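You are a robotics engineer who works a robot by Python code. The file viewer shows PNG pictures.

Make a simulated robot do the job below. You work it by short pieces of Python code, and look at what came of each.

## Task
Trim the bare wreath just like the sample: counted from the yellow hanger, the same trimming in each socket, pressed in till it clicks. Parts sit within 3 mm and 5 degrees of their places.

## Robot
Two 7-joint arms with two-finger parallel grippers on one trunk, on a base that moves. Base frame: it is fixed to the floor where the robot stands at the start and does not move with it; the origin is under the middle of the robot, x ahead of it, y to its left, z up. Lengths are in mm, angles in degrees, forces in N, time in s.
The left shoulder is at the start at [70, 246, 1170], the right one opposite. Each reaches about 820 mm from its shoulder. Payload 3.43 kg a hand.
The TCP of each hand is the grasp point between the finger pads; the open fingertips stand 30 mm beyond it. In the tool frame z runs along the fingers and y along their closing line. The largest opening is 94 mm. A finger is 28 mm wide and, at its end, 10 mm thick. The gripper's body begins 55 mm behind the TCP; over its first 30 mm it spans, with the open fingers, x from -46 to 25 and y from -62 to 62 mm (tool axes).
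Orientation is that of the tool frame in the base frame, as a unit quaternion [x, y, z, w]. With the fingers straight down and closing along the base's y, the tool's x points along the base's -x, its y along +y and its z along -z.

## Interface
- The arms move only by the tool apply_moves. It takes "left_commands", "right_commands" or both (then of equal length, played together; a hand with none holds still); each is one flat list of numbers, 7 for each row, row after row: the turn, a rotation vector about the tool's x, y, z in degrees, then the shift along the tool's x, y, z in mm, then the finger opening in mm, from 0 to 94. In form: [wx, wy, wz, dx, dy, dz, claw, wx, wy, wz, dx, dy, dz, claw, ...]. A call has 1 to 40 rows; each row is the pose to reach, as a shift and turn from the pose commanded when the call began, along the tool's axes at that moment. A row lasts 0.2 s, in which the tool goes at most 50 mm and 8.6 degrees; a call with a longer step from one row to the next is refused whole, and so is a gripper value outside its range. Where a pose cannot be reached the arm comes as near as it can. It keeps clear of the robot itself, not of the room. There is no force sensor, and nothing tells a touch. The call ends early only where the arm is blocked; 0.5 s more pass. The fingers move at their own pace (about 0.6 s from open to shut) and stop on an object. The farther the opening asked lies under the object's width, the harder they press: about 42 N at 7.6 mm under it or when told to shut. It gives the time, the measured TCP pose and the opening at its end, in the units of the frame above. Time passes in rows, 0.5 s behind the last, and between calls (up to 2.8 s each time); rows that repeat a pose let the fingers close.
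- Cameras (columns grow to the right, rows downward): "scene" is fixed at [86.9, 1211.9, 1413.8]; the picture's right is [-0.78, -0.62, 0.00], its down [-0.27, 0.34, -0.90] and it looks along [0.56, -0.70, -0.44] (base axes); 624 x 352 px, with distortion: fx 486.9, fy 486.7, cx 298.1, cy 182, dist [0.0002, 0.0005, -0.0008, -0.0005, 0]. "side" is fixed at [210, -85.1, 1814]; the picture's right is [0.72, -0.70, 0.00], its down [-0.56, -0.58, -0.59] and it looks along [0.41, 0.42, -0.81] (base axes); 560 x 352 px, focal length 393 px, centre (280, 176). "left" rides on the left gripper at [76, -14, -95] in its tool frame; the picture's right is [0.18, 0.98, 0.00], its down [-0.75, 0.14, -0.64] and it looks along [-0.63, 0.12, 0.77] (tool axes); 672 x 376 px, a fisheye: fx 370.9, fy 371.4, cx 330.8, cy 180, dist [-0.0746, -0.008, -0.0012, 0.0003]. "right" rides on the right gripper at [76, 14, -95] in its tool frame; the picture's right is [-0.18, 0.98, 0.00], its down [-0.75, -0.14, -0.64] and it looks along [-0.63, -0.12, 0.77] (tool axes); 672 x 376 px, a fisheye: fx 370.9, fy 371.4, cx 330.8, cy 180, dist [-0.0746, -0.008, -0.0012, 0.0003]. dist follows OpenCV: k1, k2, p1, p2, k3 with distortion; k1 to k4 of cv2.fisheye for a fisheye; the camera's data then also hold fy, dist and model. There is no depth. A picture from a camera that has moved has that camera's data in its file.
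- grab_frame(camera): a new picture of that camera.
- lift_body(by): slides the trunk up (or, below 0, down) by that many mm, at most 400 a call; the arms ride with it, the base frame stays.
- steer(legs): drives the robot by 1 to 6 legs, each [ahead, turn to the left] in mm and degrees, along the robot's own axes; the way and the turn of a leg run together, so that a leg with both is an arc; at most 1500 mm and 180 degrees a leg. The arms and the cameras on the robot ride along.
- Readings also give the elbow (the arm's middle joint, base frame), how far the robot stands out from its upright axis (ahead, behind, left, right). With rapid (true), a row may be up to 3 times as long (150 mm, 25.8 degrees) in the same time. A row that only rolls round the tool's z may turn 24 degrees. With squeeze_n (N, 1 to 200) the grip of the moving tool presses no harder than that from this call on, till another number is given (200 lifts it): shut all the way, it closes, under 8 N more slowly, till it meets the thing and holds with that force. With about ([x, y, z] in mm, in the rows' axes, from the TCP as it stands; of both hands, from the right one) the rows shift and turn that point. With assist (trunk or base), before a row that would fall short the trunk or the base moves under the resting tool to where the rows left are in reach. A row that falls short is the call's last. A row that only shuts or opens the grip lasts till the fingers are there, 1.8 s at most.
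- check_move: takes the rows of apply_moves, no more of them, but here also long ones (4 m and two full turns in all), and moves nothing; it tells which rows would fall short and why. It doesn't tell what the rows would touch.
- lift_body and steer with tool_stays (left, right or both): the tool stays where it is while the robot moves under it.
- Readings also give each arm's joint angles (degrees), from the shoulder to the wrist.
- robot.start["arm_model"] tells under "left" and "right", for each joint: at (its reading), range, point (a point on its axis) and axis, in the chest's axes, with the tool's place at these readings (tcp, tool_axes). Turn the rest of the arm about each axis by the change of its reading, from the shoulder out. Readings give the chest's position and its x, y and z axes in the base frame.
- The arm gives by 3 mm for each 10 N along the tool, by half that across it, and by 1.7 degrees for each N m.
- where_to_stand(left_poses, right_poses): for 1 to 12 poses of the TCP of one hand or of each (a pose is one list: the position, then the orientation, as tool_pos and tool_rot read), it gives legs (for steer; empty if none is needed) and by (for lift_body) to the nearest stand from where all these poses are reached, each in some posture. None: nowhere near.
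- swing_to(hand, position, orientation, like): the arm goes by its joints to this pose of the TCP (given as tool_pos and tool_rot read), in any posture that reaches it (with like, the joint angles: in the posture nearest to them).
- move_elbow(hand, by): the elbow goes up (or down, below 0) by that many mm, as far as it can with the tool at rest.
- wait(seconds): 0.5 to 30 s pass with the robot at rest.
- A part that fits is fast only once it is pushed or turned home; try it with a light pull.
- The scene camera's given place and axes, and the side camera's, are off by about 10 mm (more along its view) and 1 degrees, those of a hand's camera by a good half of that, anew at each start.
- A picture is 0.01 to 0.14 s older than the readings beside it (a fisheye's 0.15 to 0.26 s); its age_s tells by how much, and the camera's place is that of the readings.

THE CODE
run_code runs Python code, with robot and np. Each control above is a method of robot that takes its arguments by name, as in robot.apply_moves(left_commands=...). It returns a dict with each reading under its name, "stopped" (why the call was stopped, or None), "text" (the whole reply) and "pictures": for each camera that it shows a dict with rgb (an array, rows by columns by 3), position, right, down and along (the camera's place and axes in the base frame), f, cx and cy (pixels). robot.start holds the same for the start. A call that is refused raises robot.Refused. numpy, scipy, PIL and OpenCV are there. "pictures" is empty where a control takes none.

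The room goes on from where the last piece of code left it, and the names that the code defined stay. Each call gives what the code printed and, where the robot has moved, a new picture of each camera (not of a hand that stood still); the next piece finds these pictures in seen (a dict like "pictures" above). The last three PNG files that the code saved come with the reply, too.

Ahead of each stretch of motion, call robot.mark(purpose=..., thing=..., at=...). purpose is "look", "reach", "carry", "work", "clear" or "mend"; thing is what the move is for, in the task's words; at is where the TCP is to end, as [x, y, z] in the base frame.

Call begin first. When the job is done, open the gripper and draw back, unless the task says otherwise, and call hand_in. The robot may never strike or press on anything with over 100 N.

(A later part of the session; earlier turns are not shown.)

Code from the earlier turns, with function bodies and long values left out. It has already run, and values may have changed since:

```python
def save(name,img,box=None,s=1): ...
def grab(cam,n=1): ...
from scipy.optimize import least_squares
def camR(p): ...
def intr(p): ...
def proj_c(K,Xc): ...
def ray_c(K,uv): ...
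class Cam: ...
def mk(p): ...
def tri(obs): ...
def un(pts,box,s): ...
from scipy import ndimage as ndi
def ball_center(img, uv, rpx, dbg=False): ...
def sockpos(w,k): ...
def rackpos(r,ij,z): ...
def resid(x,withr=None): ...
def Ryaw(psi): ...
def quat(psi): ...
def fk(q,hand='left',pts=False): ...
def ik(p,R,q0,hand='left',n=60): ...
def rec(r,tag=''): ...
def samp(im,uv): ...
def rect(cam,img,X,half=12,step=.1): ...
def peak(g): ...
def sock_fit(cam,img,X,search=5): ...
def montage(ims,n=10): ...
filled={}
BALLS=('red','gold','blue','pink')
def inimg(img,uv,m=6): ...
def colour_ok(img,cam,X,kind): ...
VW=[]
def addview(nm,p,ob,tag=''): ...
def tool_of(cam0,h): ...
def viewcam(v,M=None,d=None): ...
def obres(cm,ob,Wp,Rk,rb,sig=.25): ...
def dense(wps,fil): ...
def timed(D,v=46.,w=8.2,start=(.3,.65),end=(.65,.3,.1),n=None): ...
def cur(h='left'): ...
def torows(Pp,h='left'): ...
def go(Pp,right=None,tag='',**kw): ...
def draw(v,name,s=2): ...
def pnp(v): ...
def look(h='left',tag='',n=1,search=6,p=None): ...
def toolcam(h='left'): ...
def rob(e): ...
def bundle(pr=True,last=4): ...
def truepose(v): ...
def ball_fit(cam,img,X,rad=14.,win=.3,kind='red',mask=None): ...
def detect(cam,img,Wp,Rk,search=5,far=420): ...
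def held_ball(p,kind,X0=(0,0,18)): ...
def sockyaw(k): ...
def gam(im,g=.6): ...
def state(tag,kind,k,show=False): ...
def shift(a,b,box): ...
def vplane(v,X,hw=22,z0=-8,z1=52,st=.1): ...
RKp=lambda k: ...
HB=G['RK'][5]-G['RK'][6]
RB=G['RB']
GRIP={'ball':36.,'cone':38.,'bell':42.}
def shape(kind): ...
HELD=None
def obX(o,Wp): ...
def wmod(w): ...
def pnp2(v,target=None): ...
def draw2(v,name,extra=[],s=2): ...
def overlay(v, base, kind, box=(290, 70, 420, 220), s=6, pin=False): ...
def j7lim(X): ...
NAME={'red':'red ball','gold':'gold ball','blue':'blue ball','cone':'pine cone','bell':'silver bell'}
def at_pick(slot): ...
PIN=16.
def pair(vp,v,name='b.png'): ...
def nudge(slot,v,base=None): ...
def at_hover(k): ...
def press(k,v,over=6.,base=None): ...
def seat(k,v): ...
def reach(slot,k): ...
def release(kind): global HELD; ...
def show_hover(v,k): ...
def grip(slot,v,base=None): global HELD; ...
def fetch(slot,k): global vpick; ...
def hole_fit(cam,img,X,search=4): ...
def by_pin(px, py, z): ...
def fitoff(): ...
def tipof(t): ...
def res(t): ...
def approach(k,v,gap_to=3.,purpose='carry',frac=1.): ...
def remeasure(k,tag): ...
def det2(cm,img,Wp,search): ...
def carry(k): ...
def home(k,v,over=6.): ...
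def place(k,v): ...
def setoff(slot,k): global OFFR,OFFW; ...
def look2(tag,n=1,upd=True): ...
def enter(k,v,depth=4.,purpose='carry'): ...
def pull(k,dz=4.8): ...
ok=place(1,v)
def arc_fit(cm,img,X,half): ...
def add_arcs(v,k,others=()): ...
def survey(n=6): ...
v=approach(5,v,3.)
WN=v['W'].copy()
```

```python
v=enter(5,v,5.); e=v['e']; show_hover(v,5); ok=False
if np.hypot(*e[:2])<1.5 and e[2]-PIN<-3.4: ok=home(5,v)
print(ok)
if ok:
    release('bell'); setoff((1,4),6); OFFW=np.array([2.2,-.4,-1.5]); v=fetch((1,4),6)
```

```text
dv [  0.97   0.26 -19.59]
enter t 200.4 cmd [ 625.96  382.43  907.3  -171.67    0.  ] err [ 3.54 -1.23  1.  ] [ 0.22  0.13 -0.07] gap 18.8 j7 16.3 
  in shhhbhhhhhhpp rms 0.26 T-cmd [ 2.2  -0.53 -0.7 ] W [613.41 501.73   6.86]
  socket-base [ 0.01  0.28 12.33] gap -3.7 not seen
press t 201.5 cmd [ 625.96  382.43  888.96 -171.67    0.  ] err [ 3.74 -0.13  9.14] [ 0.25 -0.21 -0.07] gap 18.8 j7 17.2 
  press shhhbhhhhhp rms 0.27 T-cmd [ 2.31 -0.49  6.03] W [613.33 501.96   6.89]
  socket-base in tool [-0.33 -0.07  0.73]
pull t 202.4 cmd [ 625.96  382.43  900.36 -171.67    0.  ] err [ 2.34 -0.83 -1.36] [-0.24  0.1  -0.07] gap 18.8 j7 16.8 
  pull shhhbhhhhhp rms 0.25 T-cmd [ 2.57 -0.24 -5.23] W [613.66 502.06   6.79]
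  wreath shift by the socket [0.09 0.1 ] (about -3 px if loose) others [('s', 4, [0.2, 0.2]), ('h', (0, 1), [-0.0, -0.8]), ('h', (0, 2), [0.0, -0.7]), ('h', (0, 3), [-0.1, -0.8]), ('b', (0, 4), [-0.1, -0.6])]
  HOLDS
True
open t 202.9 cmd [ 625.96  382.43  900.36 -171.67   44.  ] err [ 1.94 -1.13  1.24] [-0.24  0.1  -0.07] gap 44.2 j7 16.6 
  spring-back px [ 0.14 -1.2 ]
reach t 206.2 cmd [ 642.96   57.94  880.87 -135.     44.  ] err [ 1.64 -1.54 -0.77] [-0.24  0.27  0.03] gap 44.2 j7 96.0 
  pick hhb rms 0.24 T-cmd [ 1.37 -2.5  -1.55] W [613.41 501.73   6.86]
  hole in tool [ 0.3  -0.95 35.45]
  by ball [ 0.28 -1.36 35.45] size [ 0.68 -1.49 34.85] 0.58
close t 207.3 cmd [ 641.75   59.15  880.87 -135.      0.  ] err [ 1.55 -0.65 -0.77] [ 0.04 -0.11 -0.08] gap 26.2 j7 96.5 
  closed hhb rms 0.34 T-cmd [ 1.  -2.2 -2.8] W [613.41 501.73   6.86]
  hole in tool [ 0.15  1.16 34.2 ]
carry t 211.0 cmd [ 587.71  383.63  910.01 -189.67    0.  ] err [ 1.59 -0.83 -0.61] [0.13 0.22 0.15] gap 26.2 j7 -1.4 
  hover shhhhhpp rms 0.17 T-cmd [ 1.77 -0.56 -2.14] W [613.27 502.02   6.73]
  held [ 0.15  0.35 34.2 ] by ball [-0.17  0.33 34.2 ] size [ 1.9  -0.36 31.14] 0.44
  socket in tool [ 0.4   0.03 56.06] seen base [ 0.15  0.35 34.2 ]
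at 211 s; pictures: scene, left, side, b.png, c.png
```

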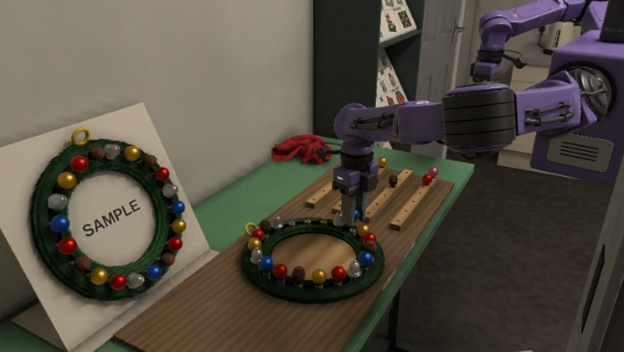

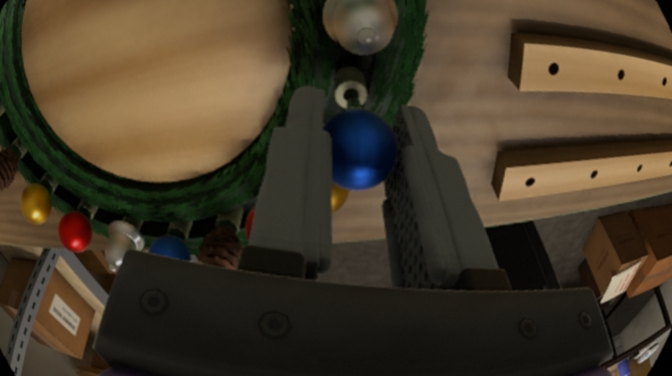

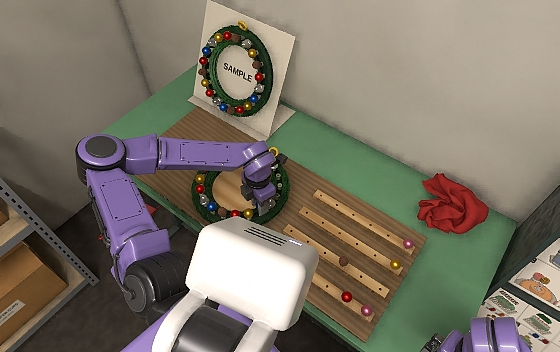

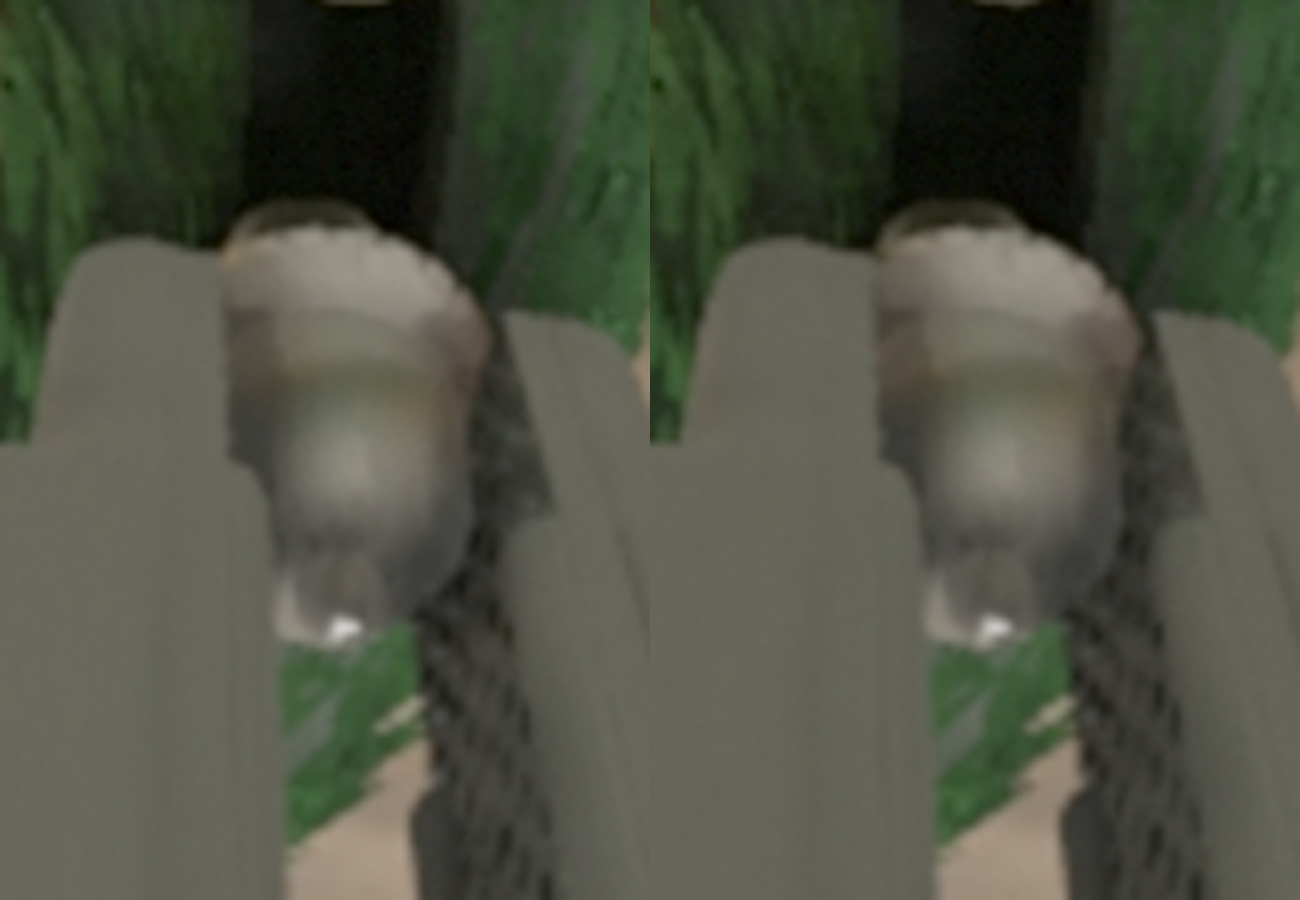

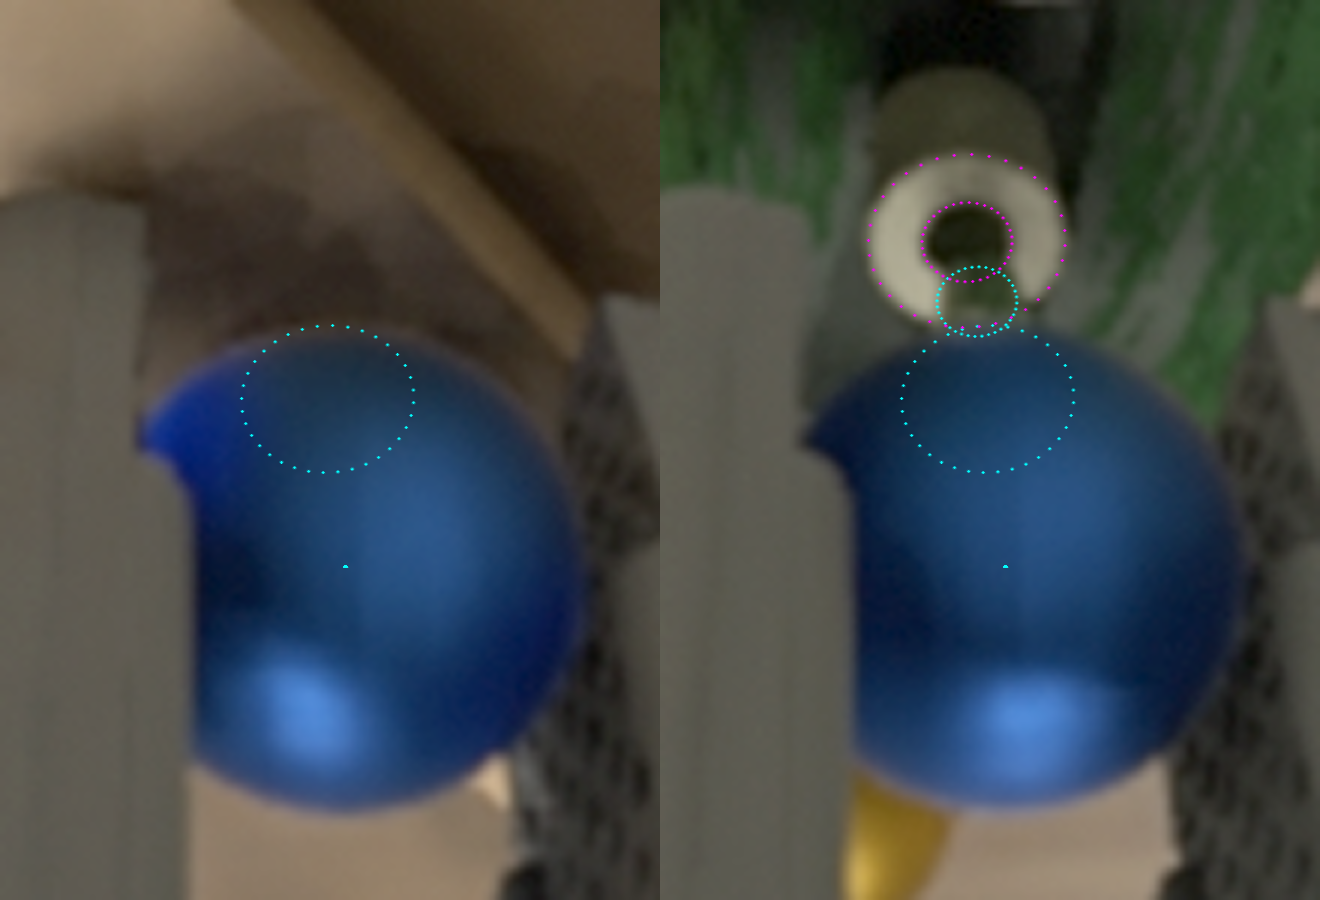

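```python
HELD['base'][1]=.45
ok=place(6,v); print(ok)
if ok:
    release('blue'); setoff((0,4),4); OFFW=np.array([2.2,-.4,-1.5]); v=fetch((0,4),4)
```

```text
dv [  0.2    0.46 -21.86]
enter t 212.0 cmd [ 587.88  384.02  899.15 -189.67    0.  ] err [ 2.52 -1.52  1.85] [0.13 0.22 0.15] gap 26.2 j7 -0.5 
  in hhhhhpp rms 0.17 T-cmd [ 2.36 -0.53  0.57] W [612.87 502.25   6.72]
  socket-base [-0.96 -0.03 13.72] gap -2.3 not seen
NOT IN?
False
at 212 s; pictures: scene, left, side, c.png
```

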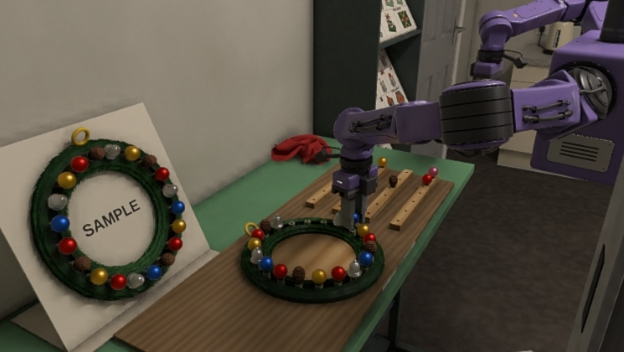

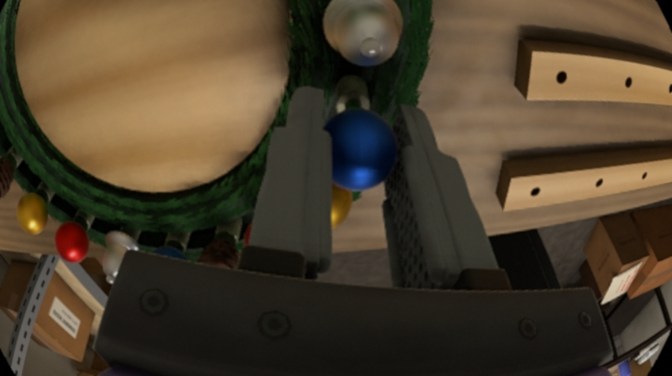

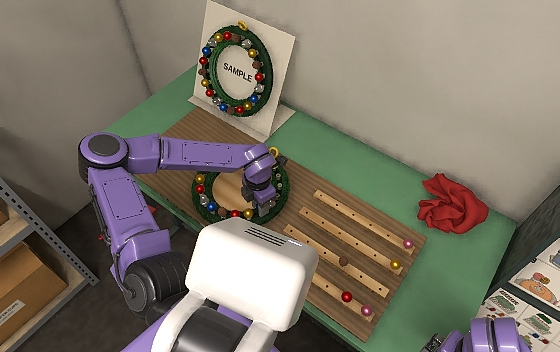

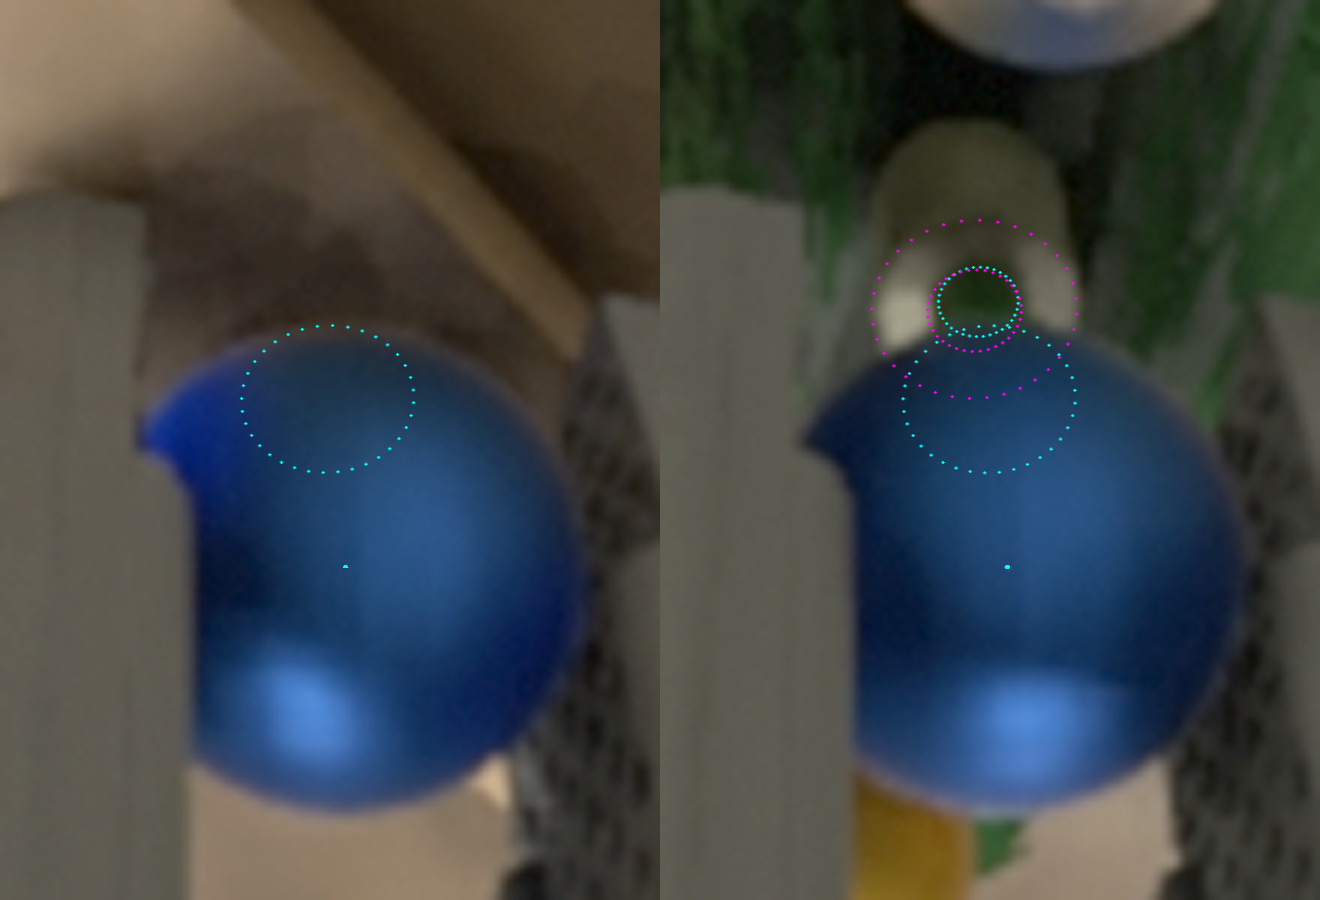

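```python
c=cur(); a=c.copy(); a[:3]+=Ryaw(c[3])@np.array([-.85,0,0]); rows=[a+[0,0,z,0,0] for z in (1,-1,-3.5)]
robot.mark(purpose='mend',thing='blue ball',at=rows[-1][:3].tolist()); go(rows,tag='enter'); v=remeasure(6,'in'); show_hover(v,6); print(held_ball(dict(rgb=v['img']),'blue'))
```

```text
enter t 213.0 cmd [ 587.05  384.16  895.65 -189.67    0.  ] err [ 2.85 -0.96 -0.85] [0.13 0.22 0.15] gap 26.2 j7 -0.1 
  in hhhhhpp rms 0.25 T-cmd [ 2.55 -0.25 -0.84] W [613.2  501.65   6.66]
  socket-base [0.07 0.72 8.8 ] gap -7.2 not seen
(array([356.84, 149.55]), np.float64(0.11033588947063852), np.float64(0.5277777777777778), array([ 2.45, -0.53, 12.01]))
at 213 s; pictures: scene, left, side, c.png
```

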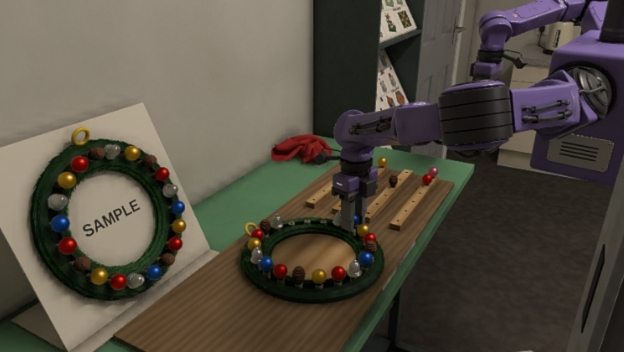

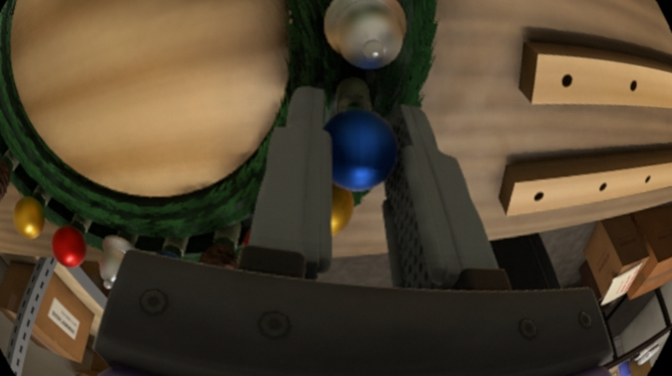

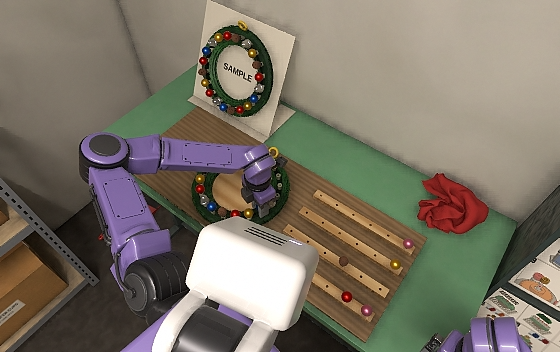

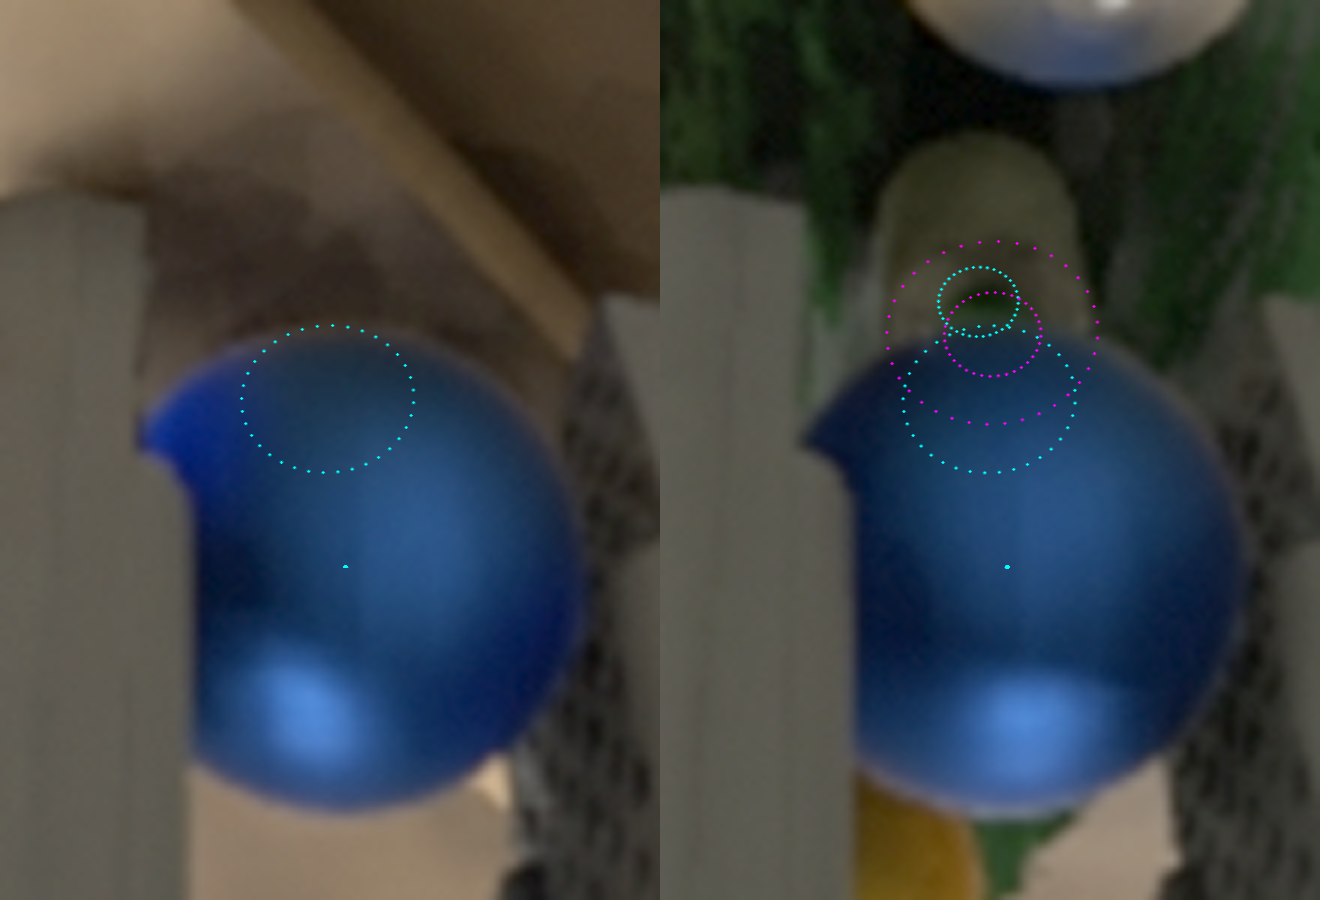

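```python
ok=home(6,v); print(ok)
if ok:
    release('blue'); setoff((0,4),4); OFFW=np.array([2.2,-.4,-1.5]); v=fetch((0,4),4)
```

```text
press t 214.0 cmd [ 587.05  384.16  880.85 -189.67    0.  ] err [ 2.75 -0.16  6.25] [ 0.22 -0.13  0.15] gap 26.2 j7 1.1 
  press hhhhhpp rms 0.21 T-cmd [ 2.81 -0.53  5.43] W [612.79 502.16   6.53]
  socket-base in tool [-1.2   0.14  0.27]
pull t 214.9 cmd [ 587.05  384.16  891.92 -189.67    0.  ] err [ 3.35 -2.46 -0.92] [-0.1   0.12  0.15] gap 26.2 j7 0.3 
  pull hhhhhpp rms 0.29 T-cmd [ 3.62 -0.35 -4.12] W [612.52 502.37   6.28]
  wreath shift by the socket [-0.17  0.15] (about -3 px if loose) others [('h', (0, 0), [-1.8, -1.7]), ('h', (0, 1), [-1.9, -1.7]), ('h', (0, 2), [-1.8, -1.5]), ('h', (1, 0), [-2.3, -0.8]), ('h', (1, 1), [-2.4, -0.9])]
  HOLDS
True
open t 215.6 cmd [ 587.05  384.16  891.92 -189.67   44.  ] err [ 3.25 -1.16  0.18] [ 0.1  -0.12 -0.43] gap 44.3 j7 0.1 
  spring-back px [-1.81 -6.31]
reach t 218.9 cmd [ 568.62   47.18  880.87 -135.     44.  ] err [ 1.48 -0.58  1.43] [ 0.15 -0.06 -0.33] gap 44.3 j7 110.8 
  pick hbh rms 0.23 T-cmd [ 0.77 -2.02 -0.15] W [613.2  501.65   6.66]
  hole in tool [-0.3  -0.42 36.85]
  by ball [-0.23 -0.6  36.85] size [ 0.58 -0.85 35.63] 0.97
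close t 220.0 cmd [ 567.95   47.85  880.87 -135.      0.  ] err [ 2.35 -0.75  0.03] [ 0.15 -0.06 -0.33] gap 26.5 j7 110.9 
  closed hh rms 0.47 T-cmd [ 0.74 -1.96 -2.03] W [613.2  501.65   6.66]
  hole in tool [-0.35  0.58 34.97]
carry t 223.8 cmd [ 661.71  392.41  910.78 -153.67    0.  ] err [ 3.29  0.49 -0.18] [-0.22 -0.05  0.02] gap 26.5 j7 30.3 
  hover sshhhhhhbhhhhp rms 0.32 T-cmd [ 2.23  0.51 -1.3 ] W [613.51 501.61   6.84]
  held [-0.35  0.35 34.97] by ball [-0.23  0.35 34.97] size [ 0.82 -0.   33.41] 0.74
  socket in tool [-0.07  1.25 57.67] seen base [-0.23  0.35 34.97]
at 224 s; pictures: scene, left, side, b.png, c.png
```

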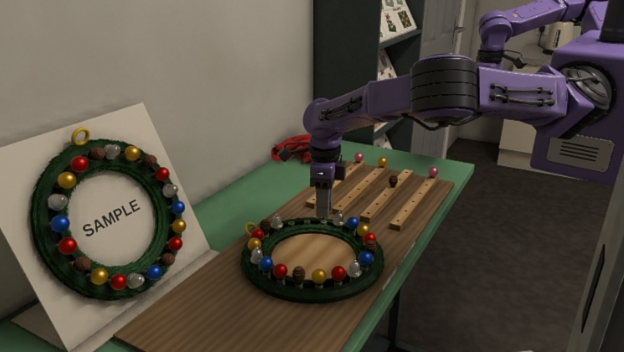

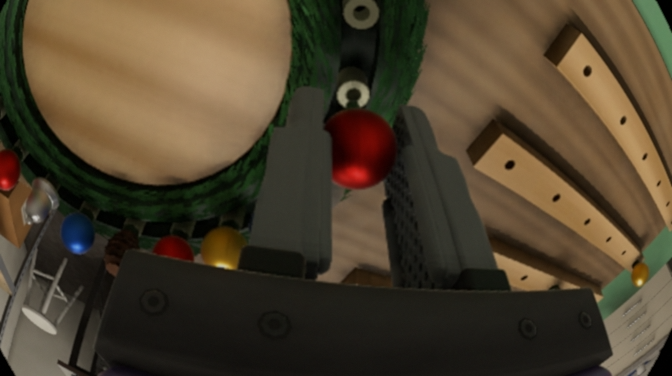

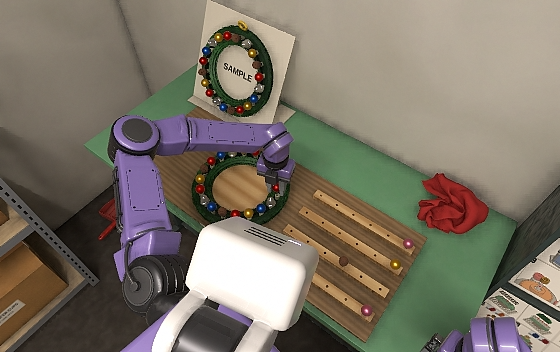

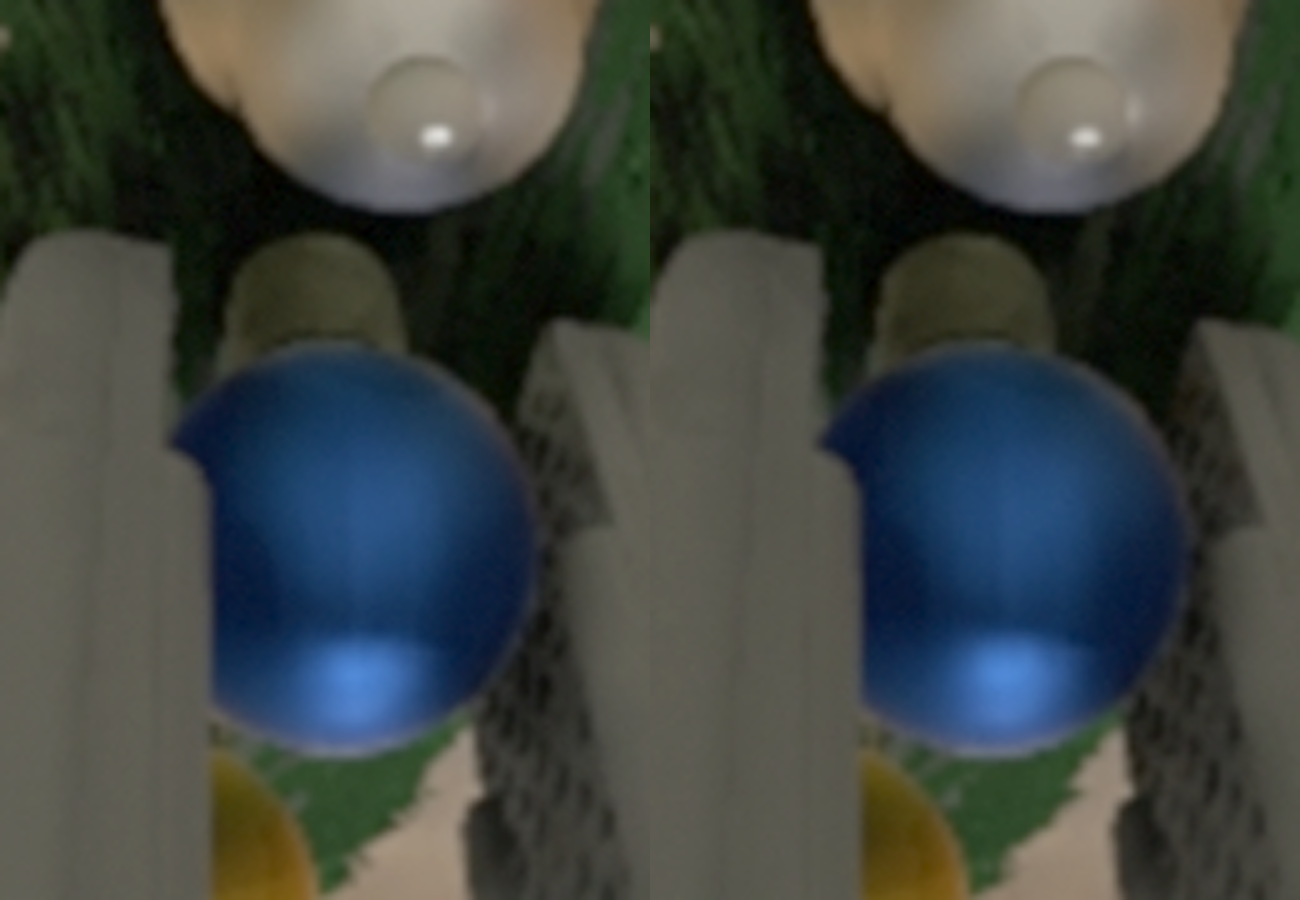

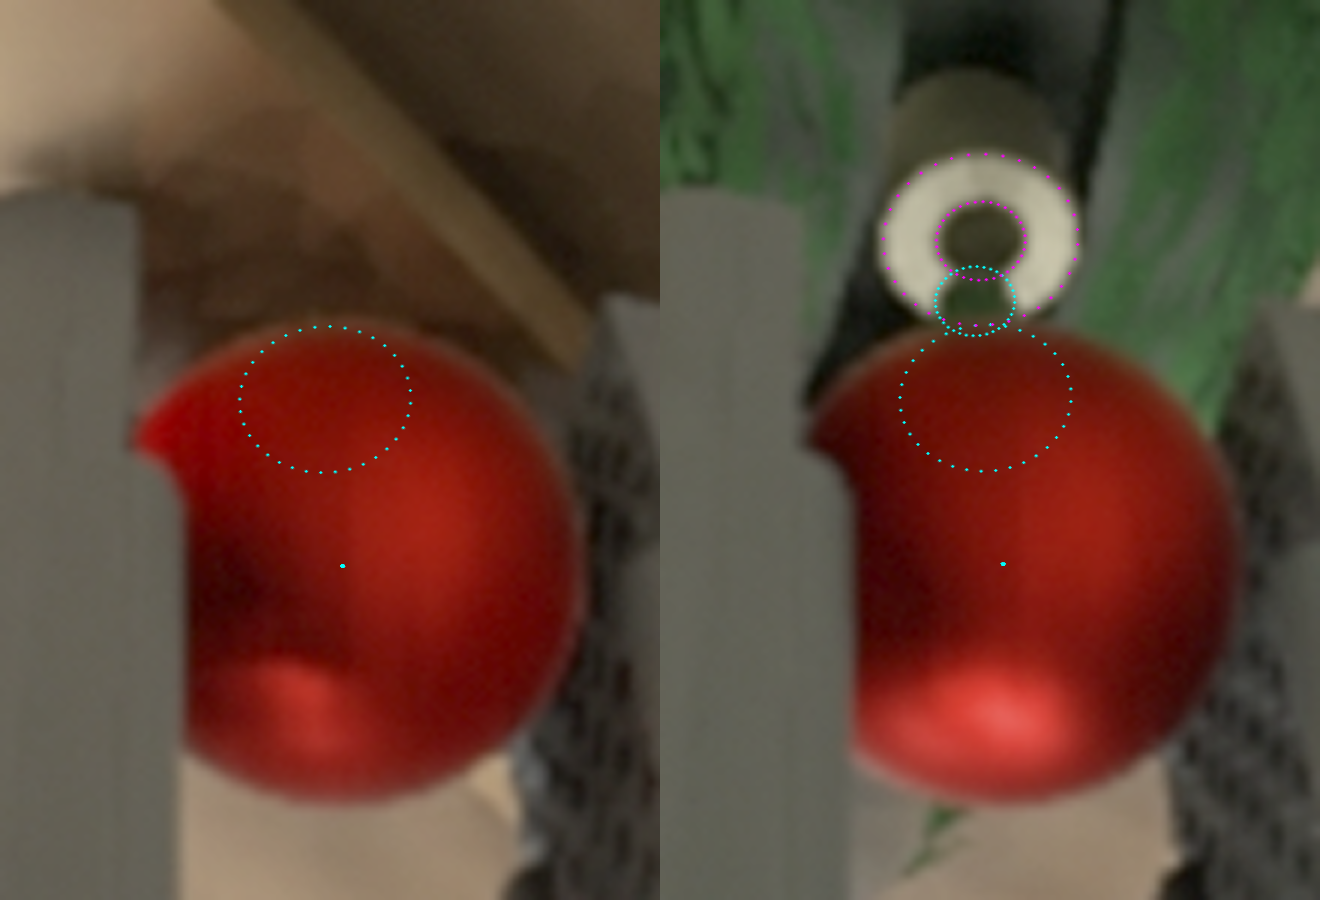

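```python
HELD['base'][0]+=.2
ok=place(4,v); print(ok)
if ok:
    GRIP['cone']=38.5; release('red'); setoff((1,3),3); OFFW=np.array([2.3,.3,-1.3]); v=fetch((1,3),3)
```

```text
dv [  0.35  -0.87 -22.7 ]
enter t 224.7 cmd [ 662.01  391.67  899.09 -153.67    0.  ] err [ 2.09 -1.17  1.91] [-0.09 -0.14  0.15] gap 26.5 j7 31.1 
  in shhhhhhhhp rms 0.27 T-cmd [3.65 0.31 0.84] W [613.51 501.8    6.84]
  socket-base [-1.1  -0.82 13.15] gap -2.9 not seen
NOT IN?
False
at 225 s; pictures: scene, left, side, c.png
```

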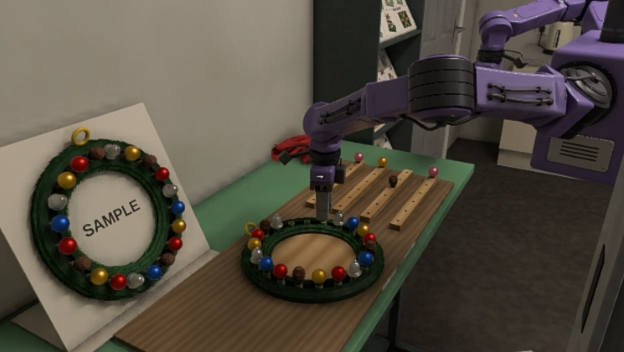

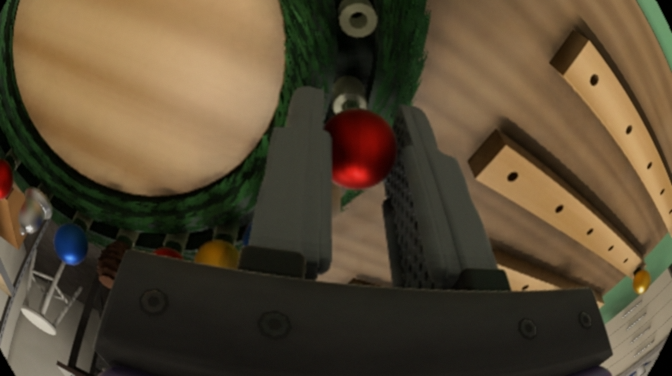

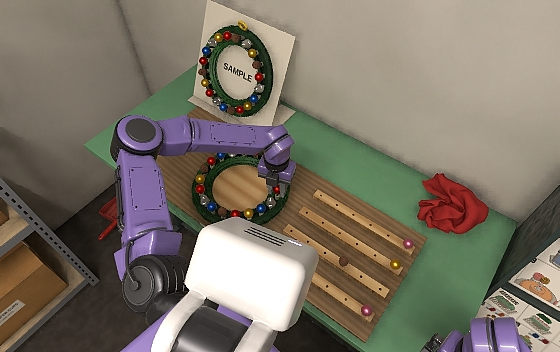

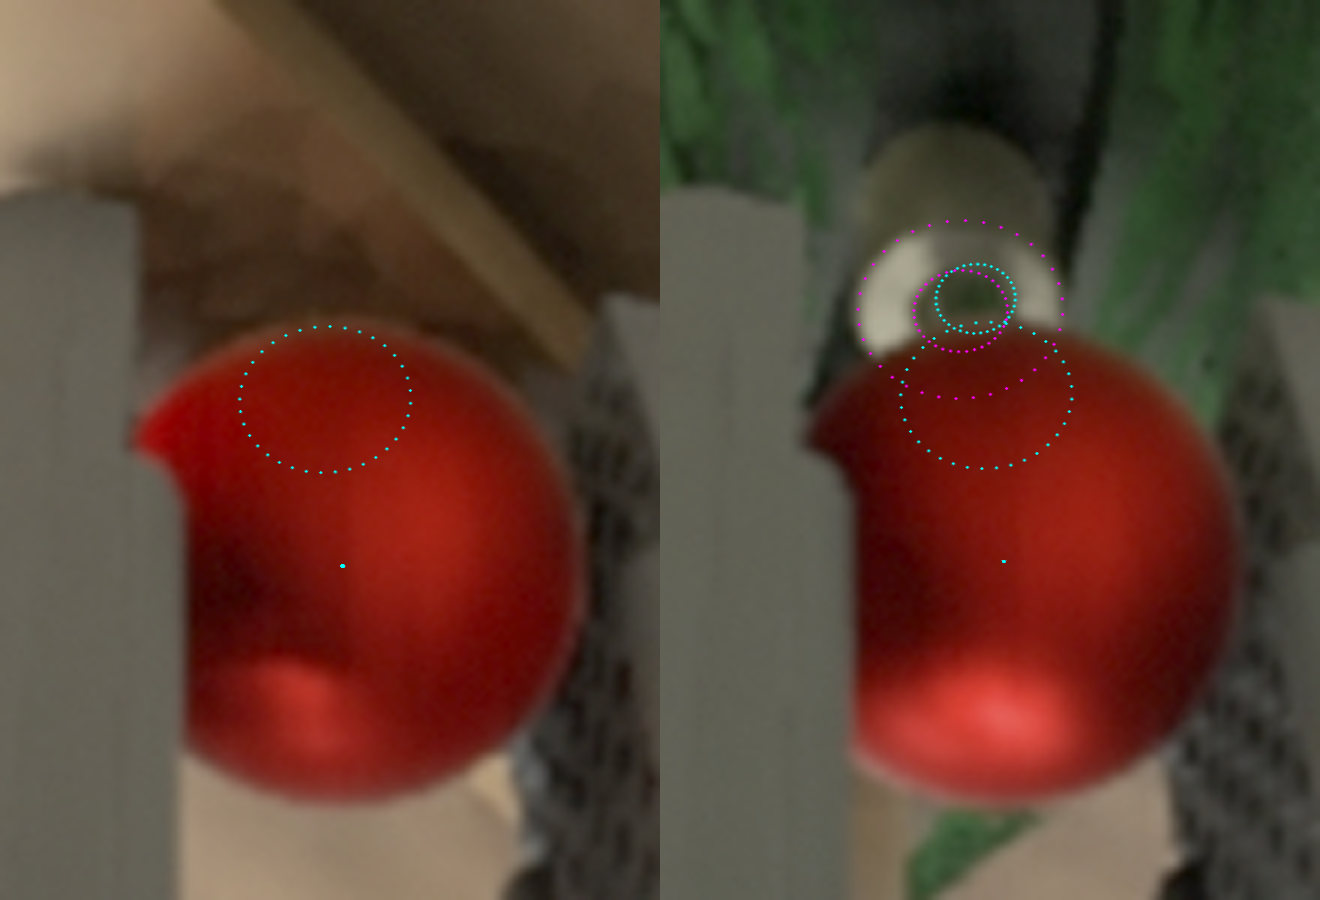

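```python
def ease(k,v,g=.7):
    e=v['e']; c=cur(); a=c.copy(); a[:3]+=Ryaw(c[3])@np.array([e[0]*g,e[1]*g,0]); rows=[a+[0,0,z,0,0] for z in (1,-1,-3.5)]
    robot.mark(purpose='mend',thing=NAME[HELD['kind']],at=rows[-1][:3].tolist()); go(rows,tag='enter'); v=remeasure(k,'in'); show_hover(v,k); return v
v=ease(4,v); e=v['e']; ok=False
if np.hypot(*e[:2])<1.5 and e[2]-PIN<-5: ok=home(4,v)
print(ok)
if ok:
    GRIP['cone']=38.5; release('red'); setoff((1,3),3); OFFW=np.array([2.9,.3,-1.3]); v=fetch((1,3),3)
```

```text
enter t 225.6 cmd [ 661.07  391.85  895.59 -153.67    0.  ] err [ 4.13 -0.35  0.41] [-0.22 -0.05  0.02] gap 26.5 j7 31.4 
  in shhhhhbhhhp rms 0.21 T-cmd [ 3.1  -0.14 -1.01] W [613.59 501.51   6.88]
  socket-base [ 0.33 -0.14  7.79] gap -8.2 not seen
press t 226.5 cmd [ 661.07  391.85  881.8  -153.67    0.  ] err [ 3.83 -1.15  6.6 ] [-0.01 -0.47 -0.09] gap 26.5 j7 32.0 
  press shhhhhhhp rms 0.26 T-cmd [3.32 0.07 4.95] W [613.46 501.51   6.86]
  socket-base in tool [-0.26 -0.05 -0.04]
pull t 227.5 cmd [ 661.07  391.85  892.57 -153.67    0.  ] err [ 2.13 -0.15 -1.17] [-0.42 -0.22 -0.09] gap 26.5 j7 31.7 
  pull shhhhhbhhp rms 0.33 T-cmd [ 2.73  0.34 -5.41] W [613.09 501.76   6.64]
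  wreath shift by the socket [0.16 0.08] (about -3 px if loose) others [('s', 3, [0.3, 0.1]), ('h', (2, 0), [0.8, -1.9]), ('h', (2, 1), [0.6, -1.9]), ('h', (2, 2), [0.4, -1.7]), ('h', (2, 3), [0.7, -2.1])]
  HOLDS
True
open t 228.0 cmd [ 661.07  391.85  892.57 -153.67   44.  ] err [ 2.33 -0.35 -0.67] [ 0.11  0.03 -0.09] gap 44.4 j7 31.6 
  spring-back px [ 0.17 -2.07]
reach t 231.0 cmd [ 634.58  113.56  883.37 -135.     44.  ] err [ 2.42 -0.56  1.93] [ 0.21  0.09 -0.33] gap 44.4 j7 93.5 
  pick hhhhhbh rms 0.33 T-cmd [ 0.64 -2.19  1.88] W [613.59 501.51   6.88]
  hole in tool [ 0.72 -0.18 41.38]
close t 232.2 cmd [ 634.58  113.56  883.37 -135.      0.  ] err [ 2.62 -0.76  1.53] [ 0.21  0.09 -0.33] gap 23.7 j7 93.4 
  closed hhhhhb rms 0.28 T-cmd [ 1.34 -1.67 -1.33] W [613.59 501.51   6.88]
  hole in tool [-0.17 -0.33 38.17]
carry t 235.7 cmd [ 693.    412.79  913.79 -135.67    0.  ] err [ 4.5  -0.49 -1.19] [ 0.23  0.34 -0.18] gap 23.7 j7 41.4 
  hover sshhhhpp rms 0.41 T-cmd [ 3.36 -0.   -0.38] W [612.52 501.21   6.79]
  socket in tool [-1.27 -0.3  61.6 ] seen base [-0.17  0.35 38.17]
at 236 s; pictures: scene, left, side, b.png, c.png
```

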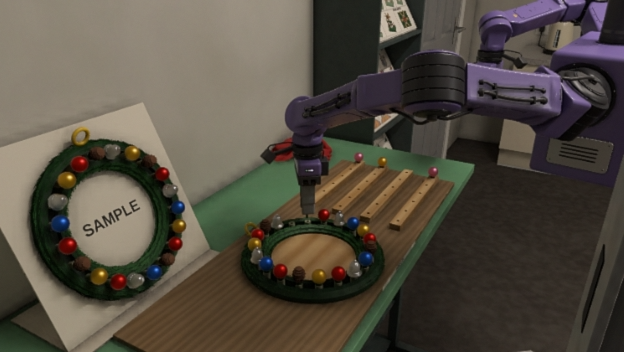

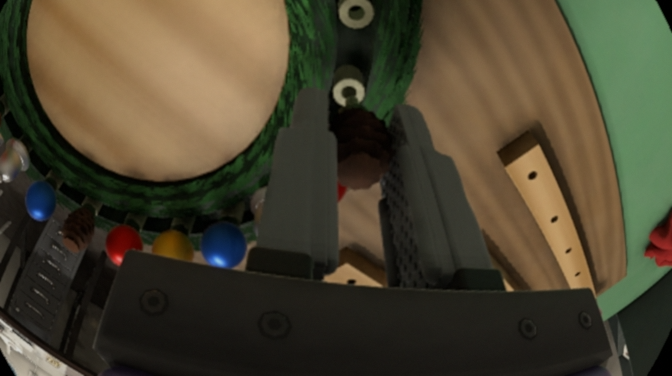

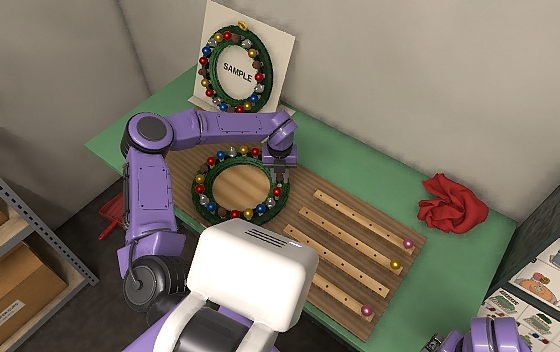

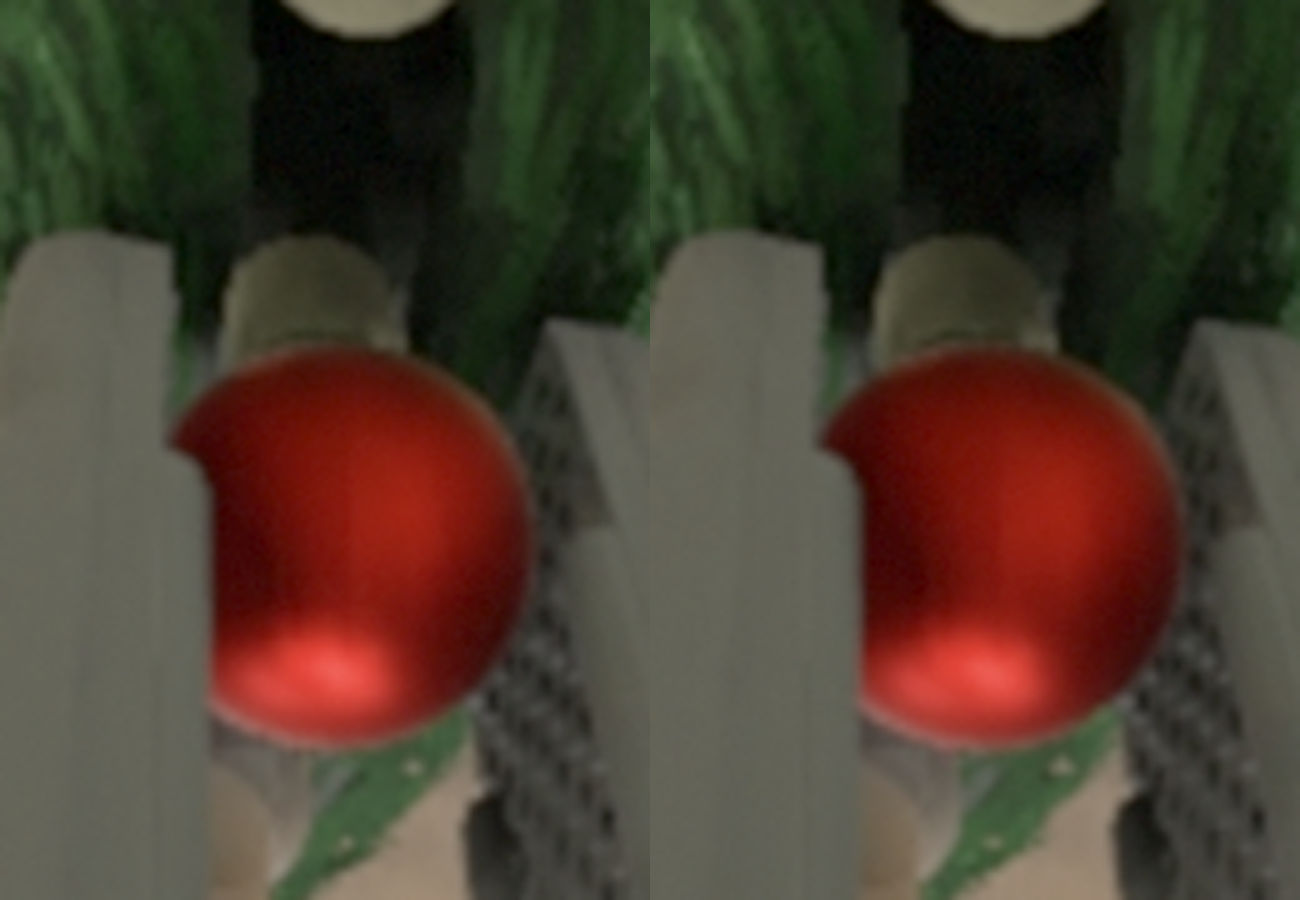

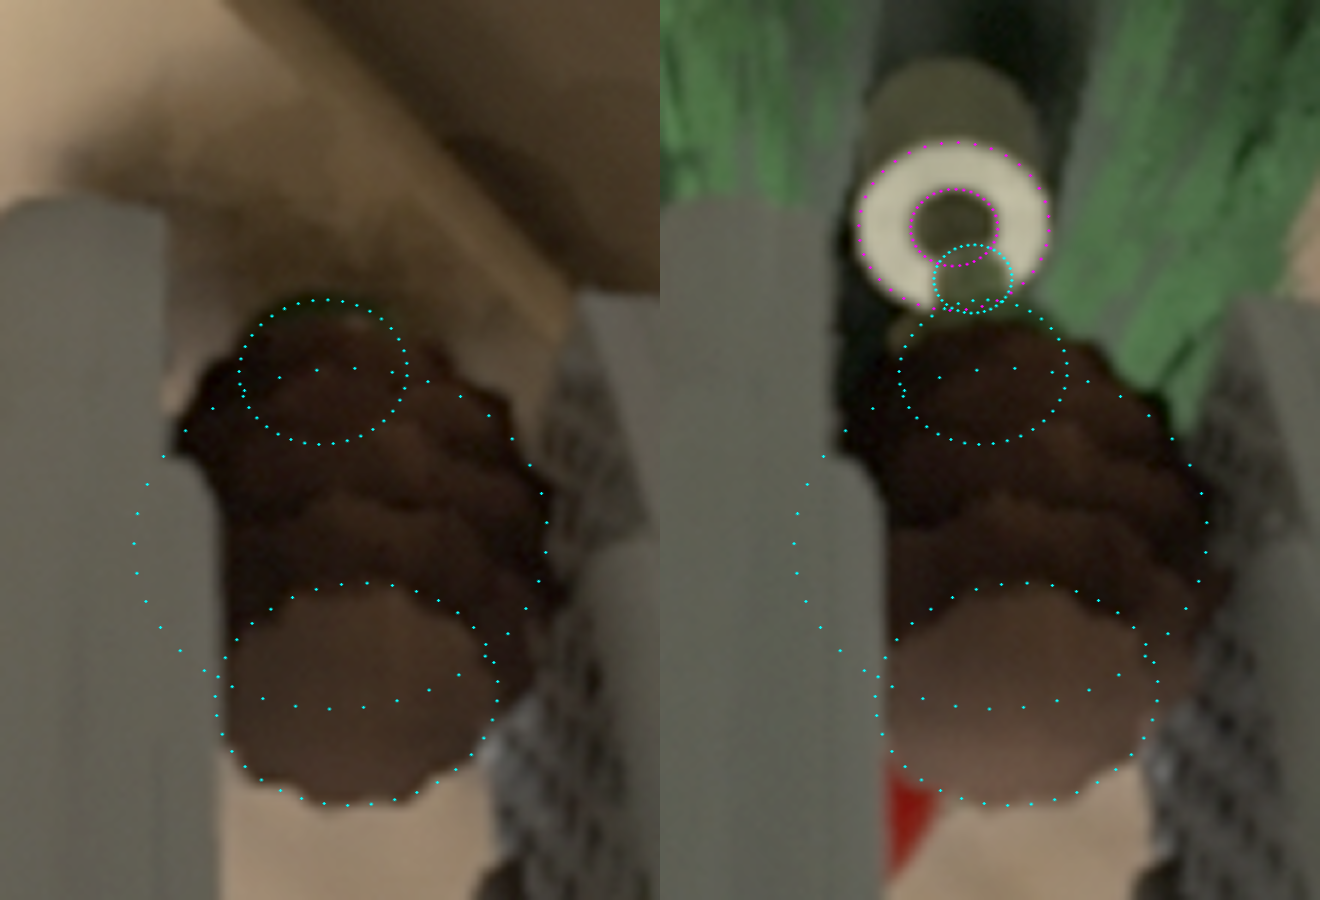

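```python
def enter(k,v,depth=5.,purpose='carry',g=1.,bias=(0,0)):
    dv=v['Rt']@(v['st']-HELD['base']); c=cur(); gap=-dv[2]-PIN; lat=dv[:2]*g+bias
    zs=[c[2]-gap*.3,c[2]-gap*.75,c[2]-gap-depth*.4,c[2]-gap-depth]
    robot.mark(purpose=purpose,thing=NAME[HELD['kind']],at=[*(c[:2]+lat).tolist(),float(zs[-1])]); print('  dv',dv)
    go([[*(c[:2]+lat),z,c[3],0] for z in zs],tag='enter'); return remeasure(k,'in')
v=enter(3,v,5.5,bias=(-.15,0)); e=v['e']; show_hover(v,3); ok=False
if np.hypot(*e[:2])<1.3 and e[2]-PIN<-3.6: ok=home(3,v)
print(ok)
if ok:
    release('cone'); setoff((2,5),2); OFFW=np.array([3.2,0.,-1.]); v=fetch((2,5),2)
```

```text
dv [ -1.4   -0.23 -23.42]
enter t 236.9 cmd [ 691.45  412.56  900.88 -135.67    0.  ] err [ 2.55 -0.96 -0.38] [ 0.17  0.19 -0.28] gap 23.7 j7 42.5 
  in shhhhp rms 0.36 T-cmd [ 2.76  0.86 -1.52] W [612.41 502.13   6.66]
  socket-base [0.15 0.34 9.36] gap -6.6 not seen
press t 238.1 cmd [ 691.45  412.56  885.52 -135.67    0.  ] err [ 3.65 -0.46  6.18] [ 0.13 -0.32 -0.28] gap 23.7 j7 43.2 
  press shhhp rms 0.19 T-cmd [2.32 0.48 4.75] W [612.01 502.09   6.47]
  socket-base in tool [-0.2  -0.09  0.27]
pull t 239.1 cmd [ 691.45  412.56  895.9  -135.67    0.  ] err [ 2.05 -0.96 -0.7 ] [-0.23 -0.34 -0.28] gap 23.7 j7 43.1 
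  pull shhhp rms 0.16 T-cmd [ 2.49  0.63 -4.62] W [612.12 501.84   6.44]
  wreath shift by the socket [0.1  0.03] (about -3 px if loose) others [('s', 2, [0.1, 0.0]), ('h', (3, 0), [-1.3, -1.8]), ('h', (3, 1), [-1.0, -1.8]), ('h', (3, 2), [-1.1, -1.7]), ('p', 10, [0.5, -0.4])]
  HOLDS
True
open t 239.6 cmd [ 691.45  412.56  895.9  -135.67   44.  ] err [ 2.25 -0.56  1.7 ] [ 0.15 -0.06 -0.18] gap 44.5 j7 43.0 
  spring-back px [-0.6  -2.01]
reach t 243.2 cmd [ 725.43   13.41  880.87 -126.67   44.  ] err [-0.03 -1.21 -0.27] [-0.15  0.05  0.  ] gap 44.5 j7 88.8 
  pick hhhb rms 0.28 T-cmd [ 0.01 -2.87 -0.5 ] W [612.41 502.13   6.66]
  hole in tool [ 1.31  0.52 36.5 ]
  by ball [ 1.34  0.63 36.5 ] size [ 2.48  0.24 34.74] 0.96
close t 244.5 cmd [ 725.43   13.41  880.87 -126.67    0.  ] err [ 0.27 -0.11 -0.37] [-0.15  0.05  0.  ] gap 26.3 j7 88.9 
  closed hhhhb rms 0.33 T-cmd [ 0.52 -2.1  -2.28] W [612.41 502.13   6.66]
  hole in tool [ 0.33  0.57 34.72]
carry t 248.7 cmd [ 714.36  442.63  910.04 -117.67    0.  ] err [ 1.54 -0.33 -0.24] [-0.04 -0.16 -0.33] gap 26.3 j7 52.5 
  hover sp rms 0.06 T-cmd [ 2.27  0.63 -1.33] W [611.82 501.17   6.52]
  held [ 0.33  0.35 34.72] by ball [ 0.72  0.49 34.72] size [ 1.53  0.21 33.5 ] 0.64
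  socket in tool [-1.15  1.33 56.89] seen base [ 0.72  0.49 34.72]
at 249 s; pictures: scene, left, side, b.png, c.png
```

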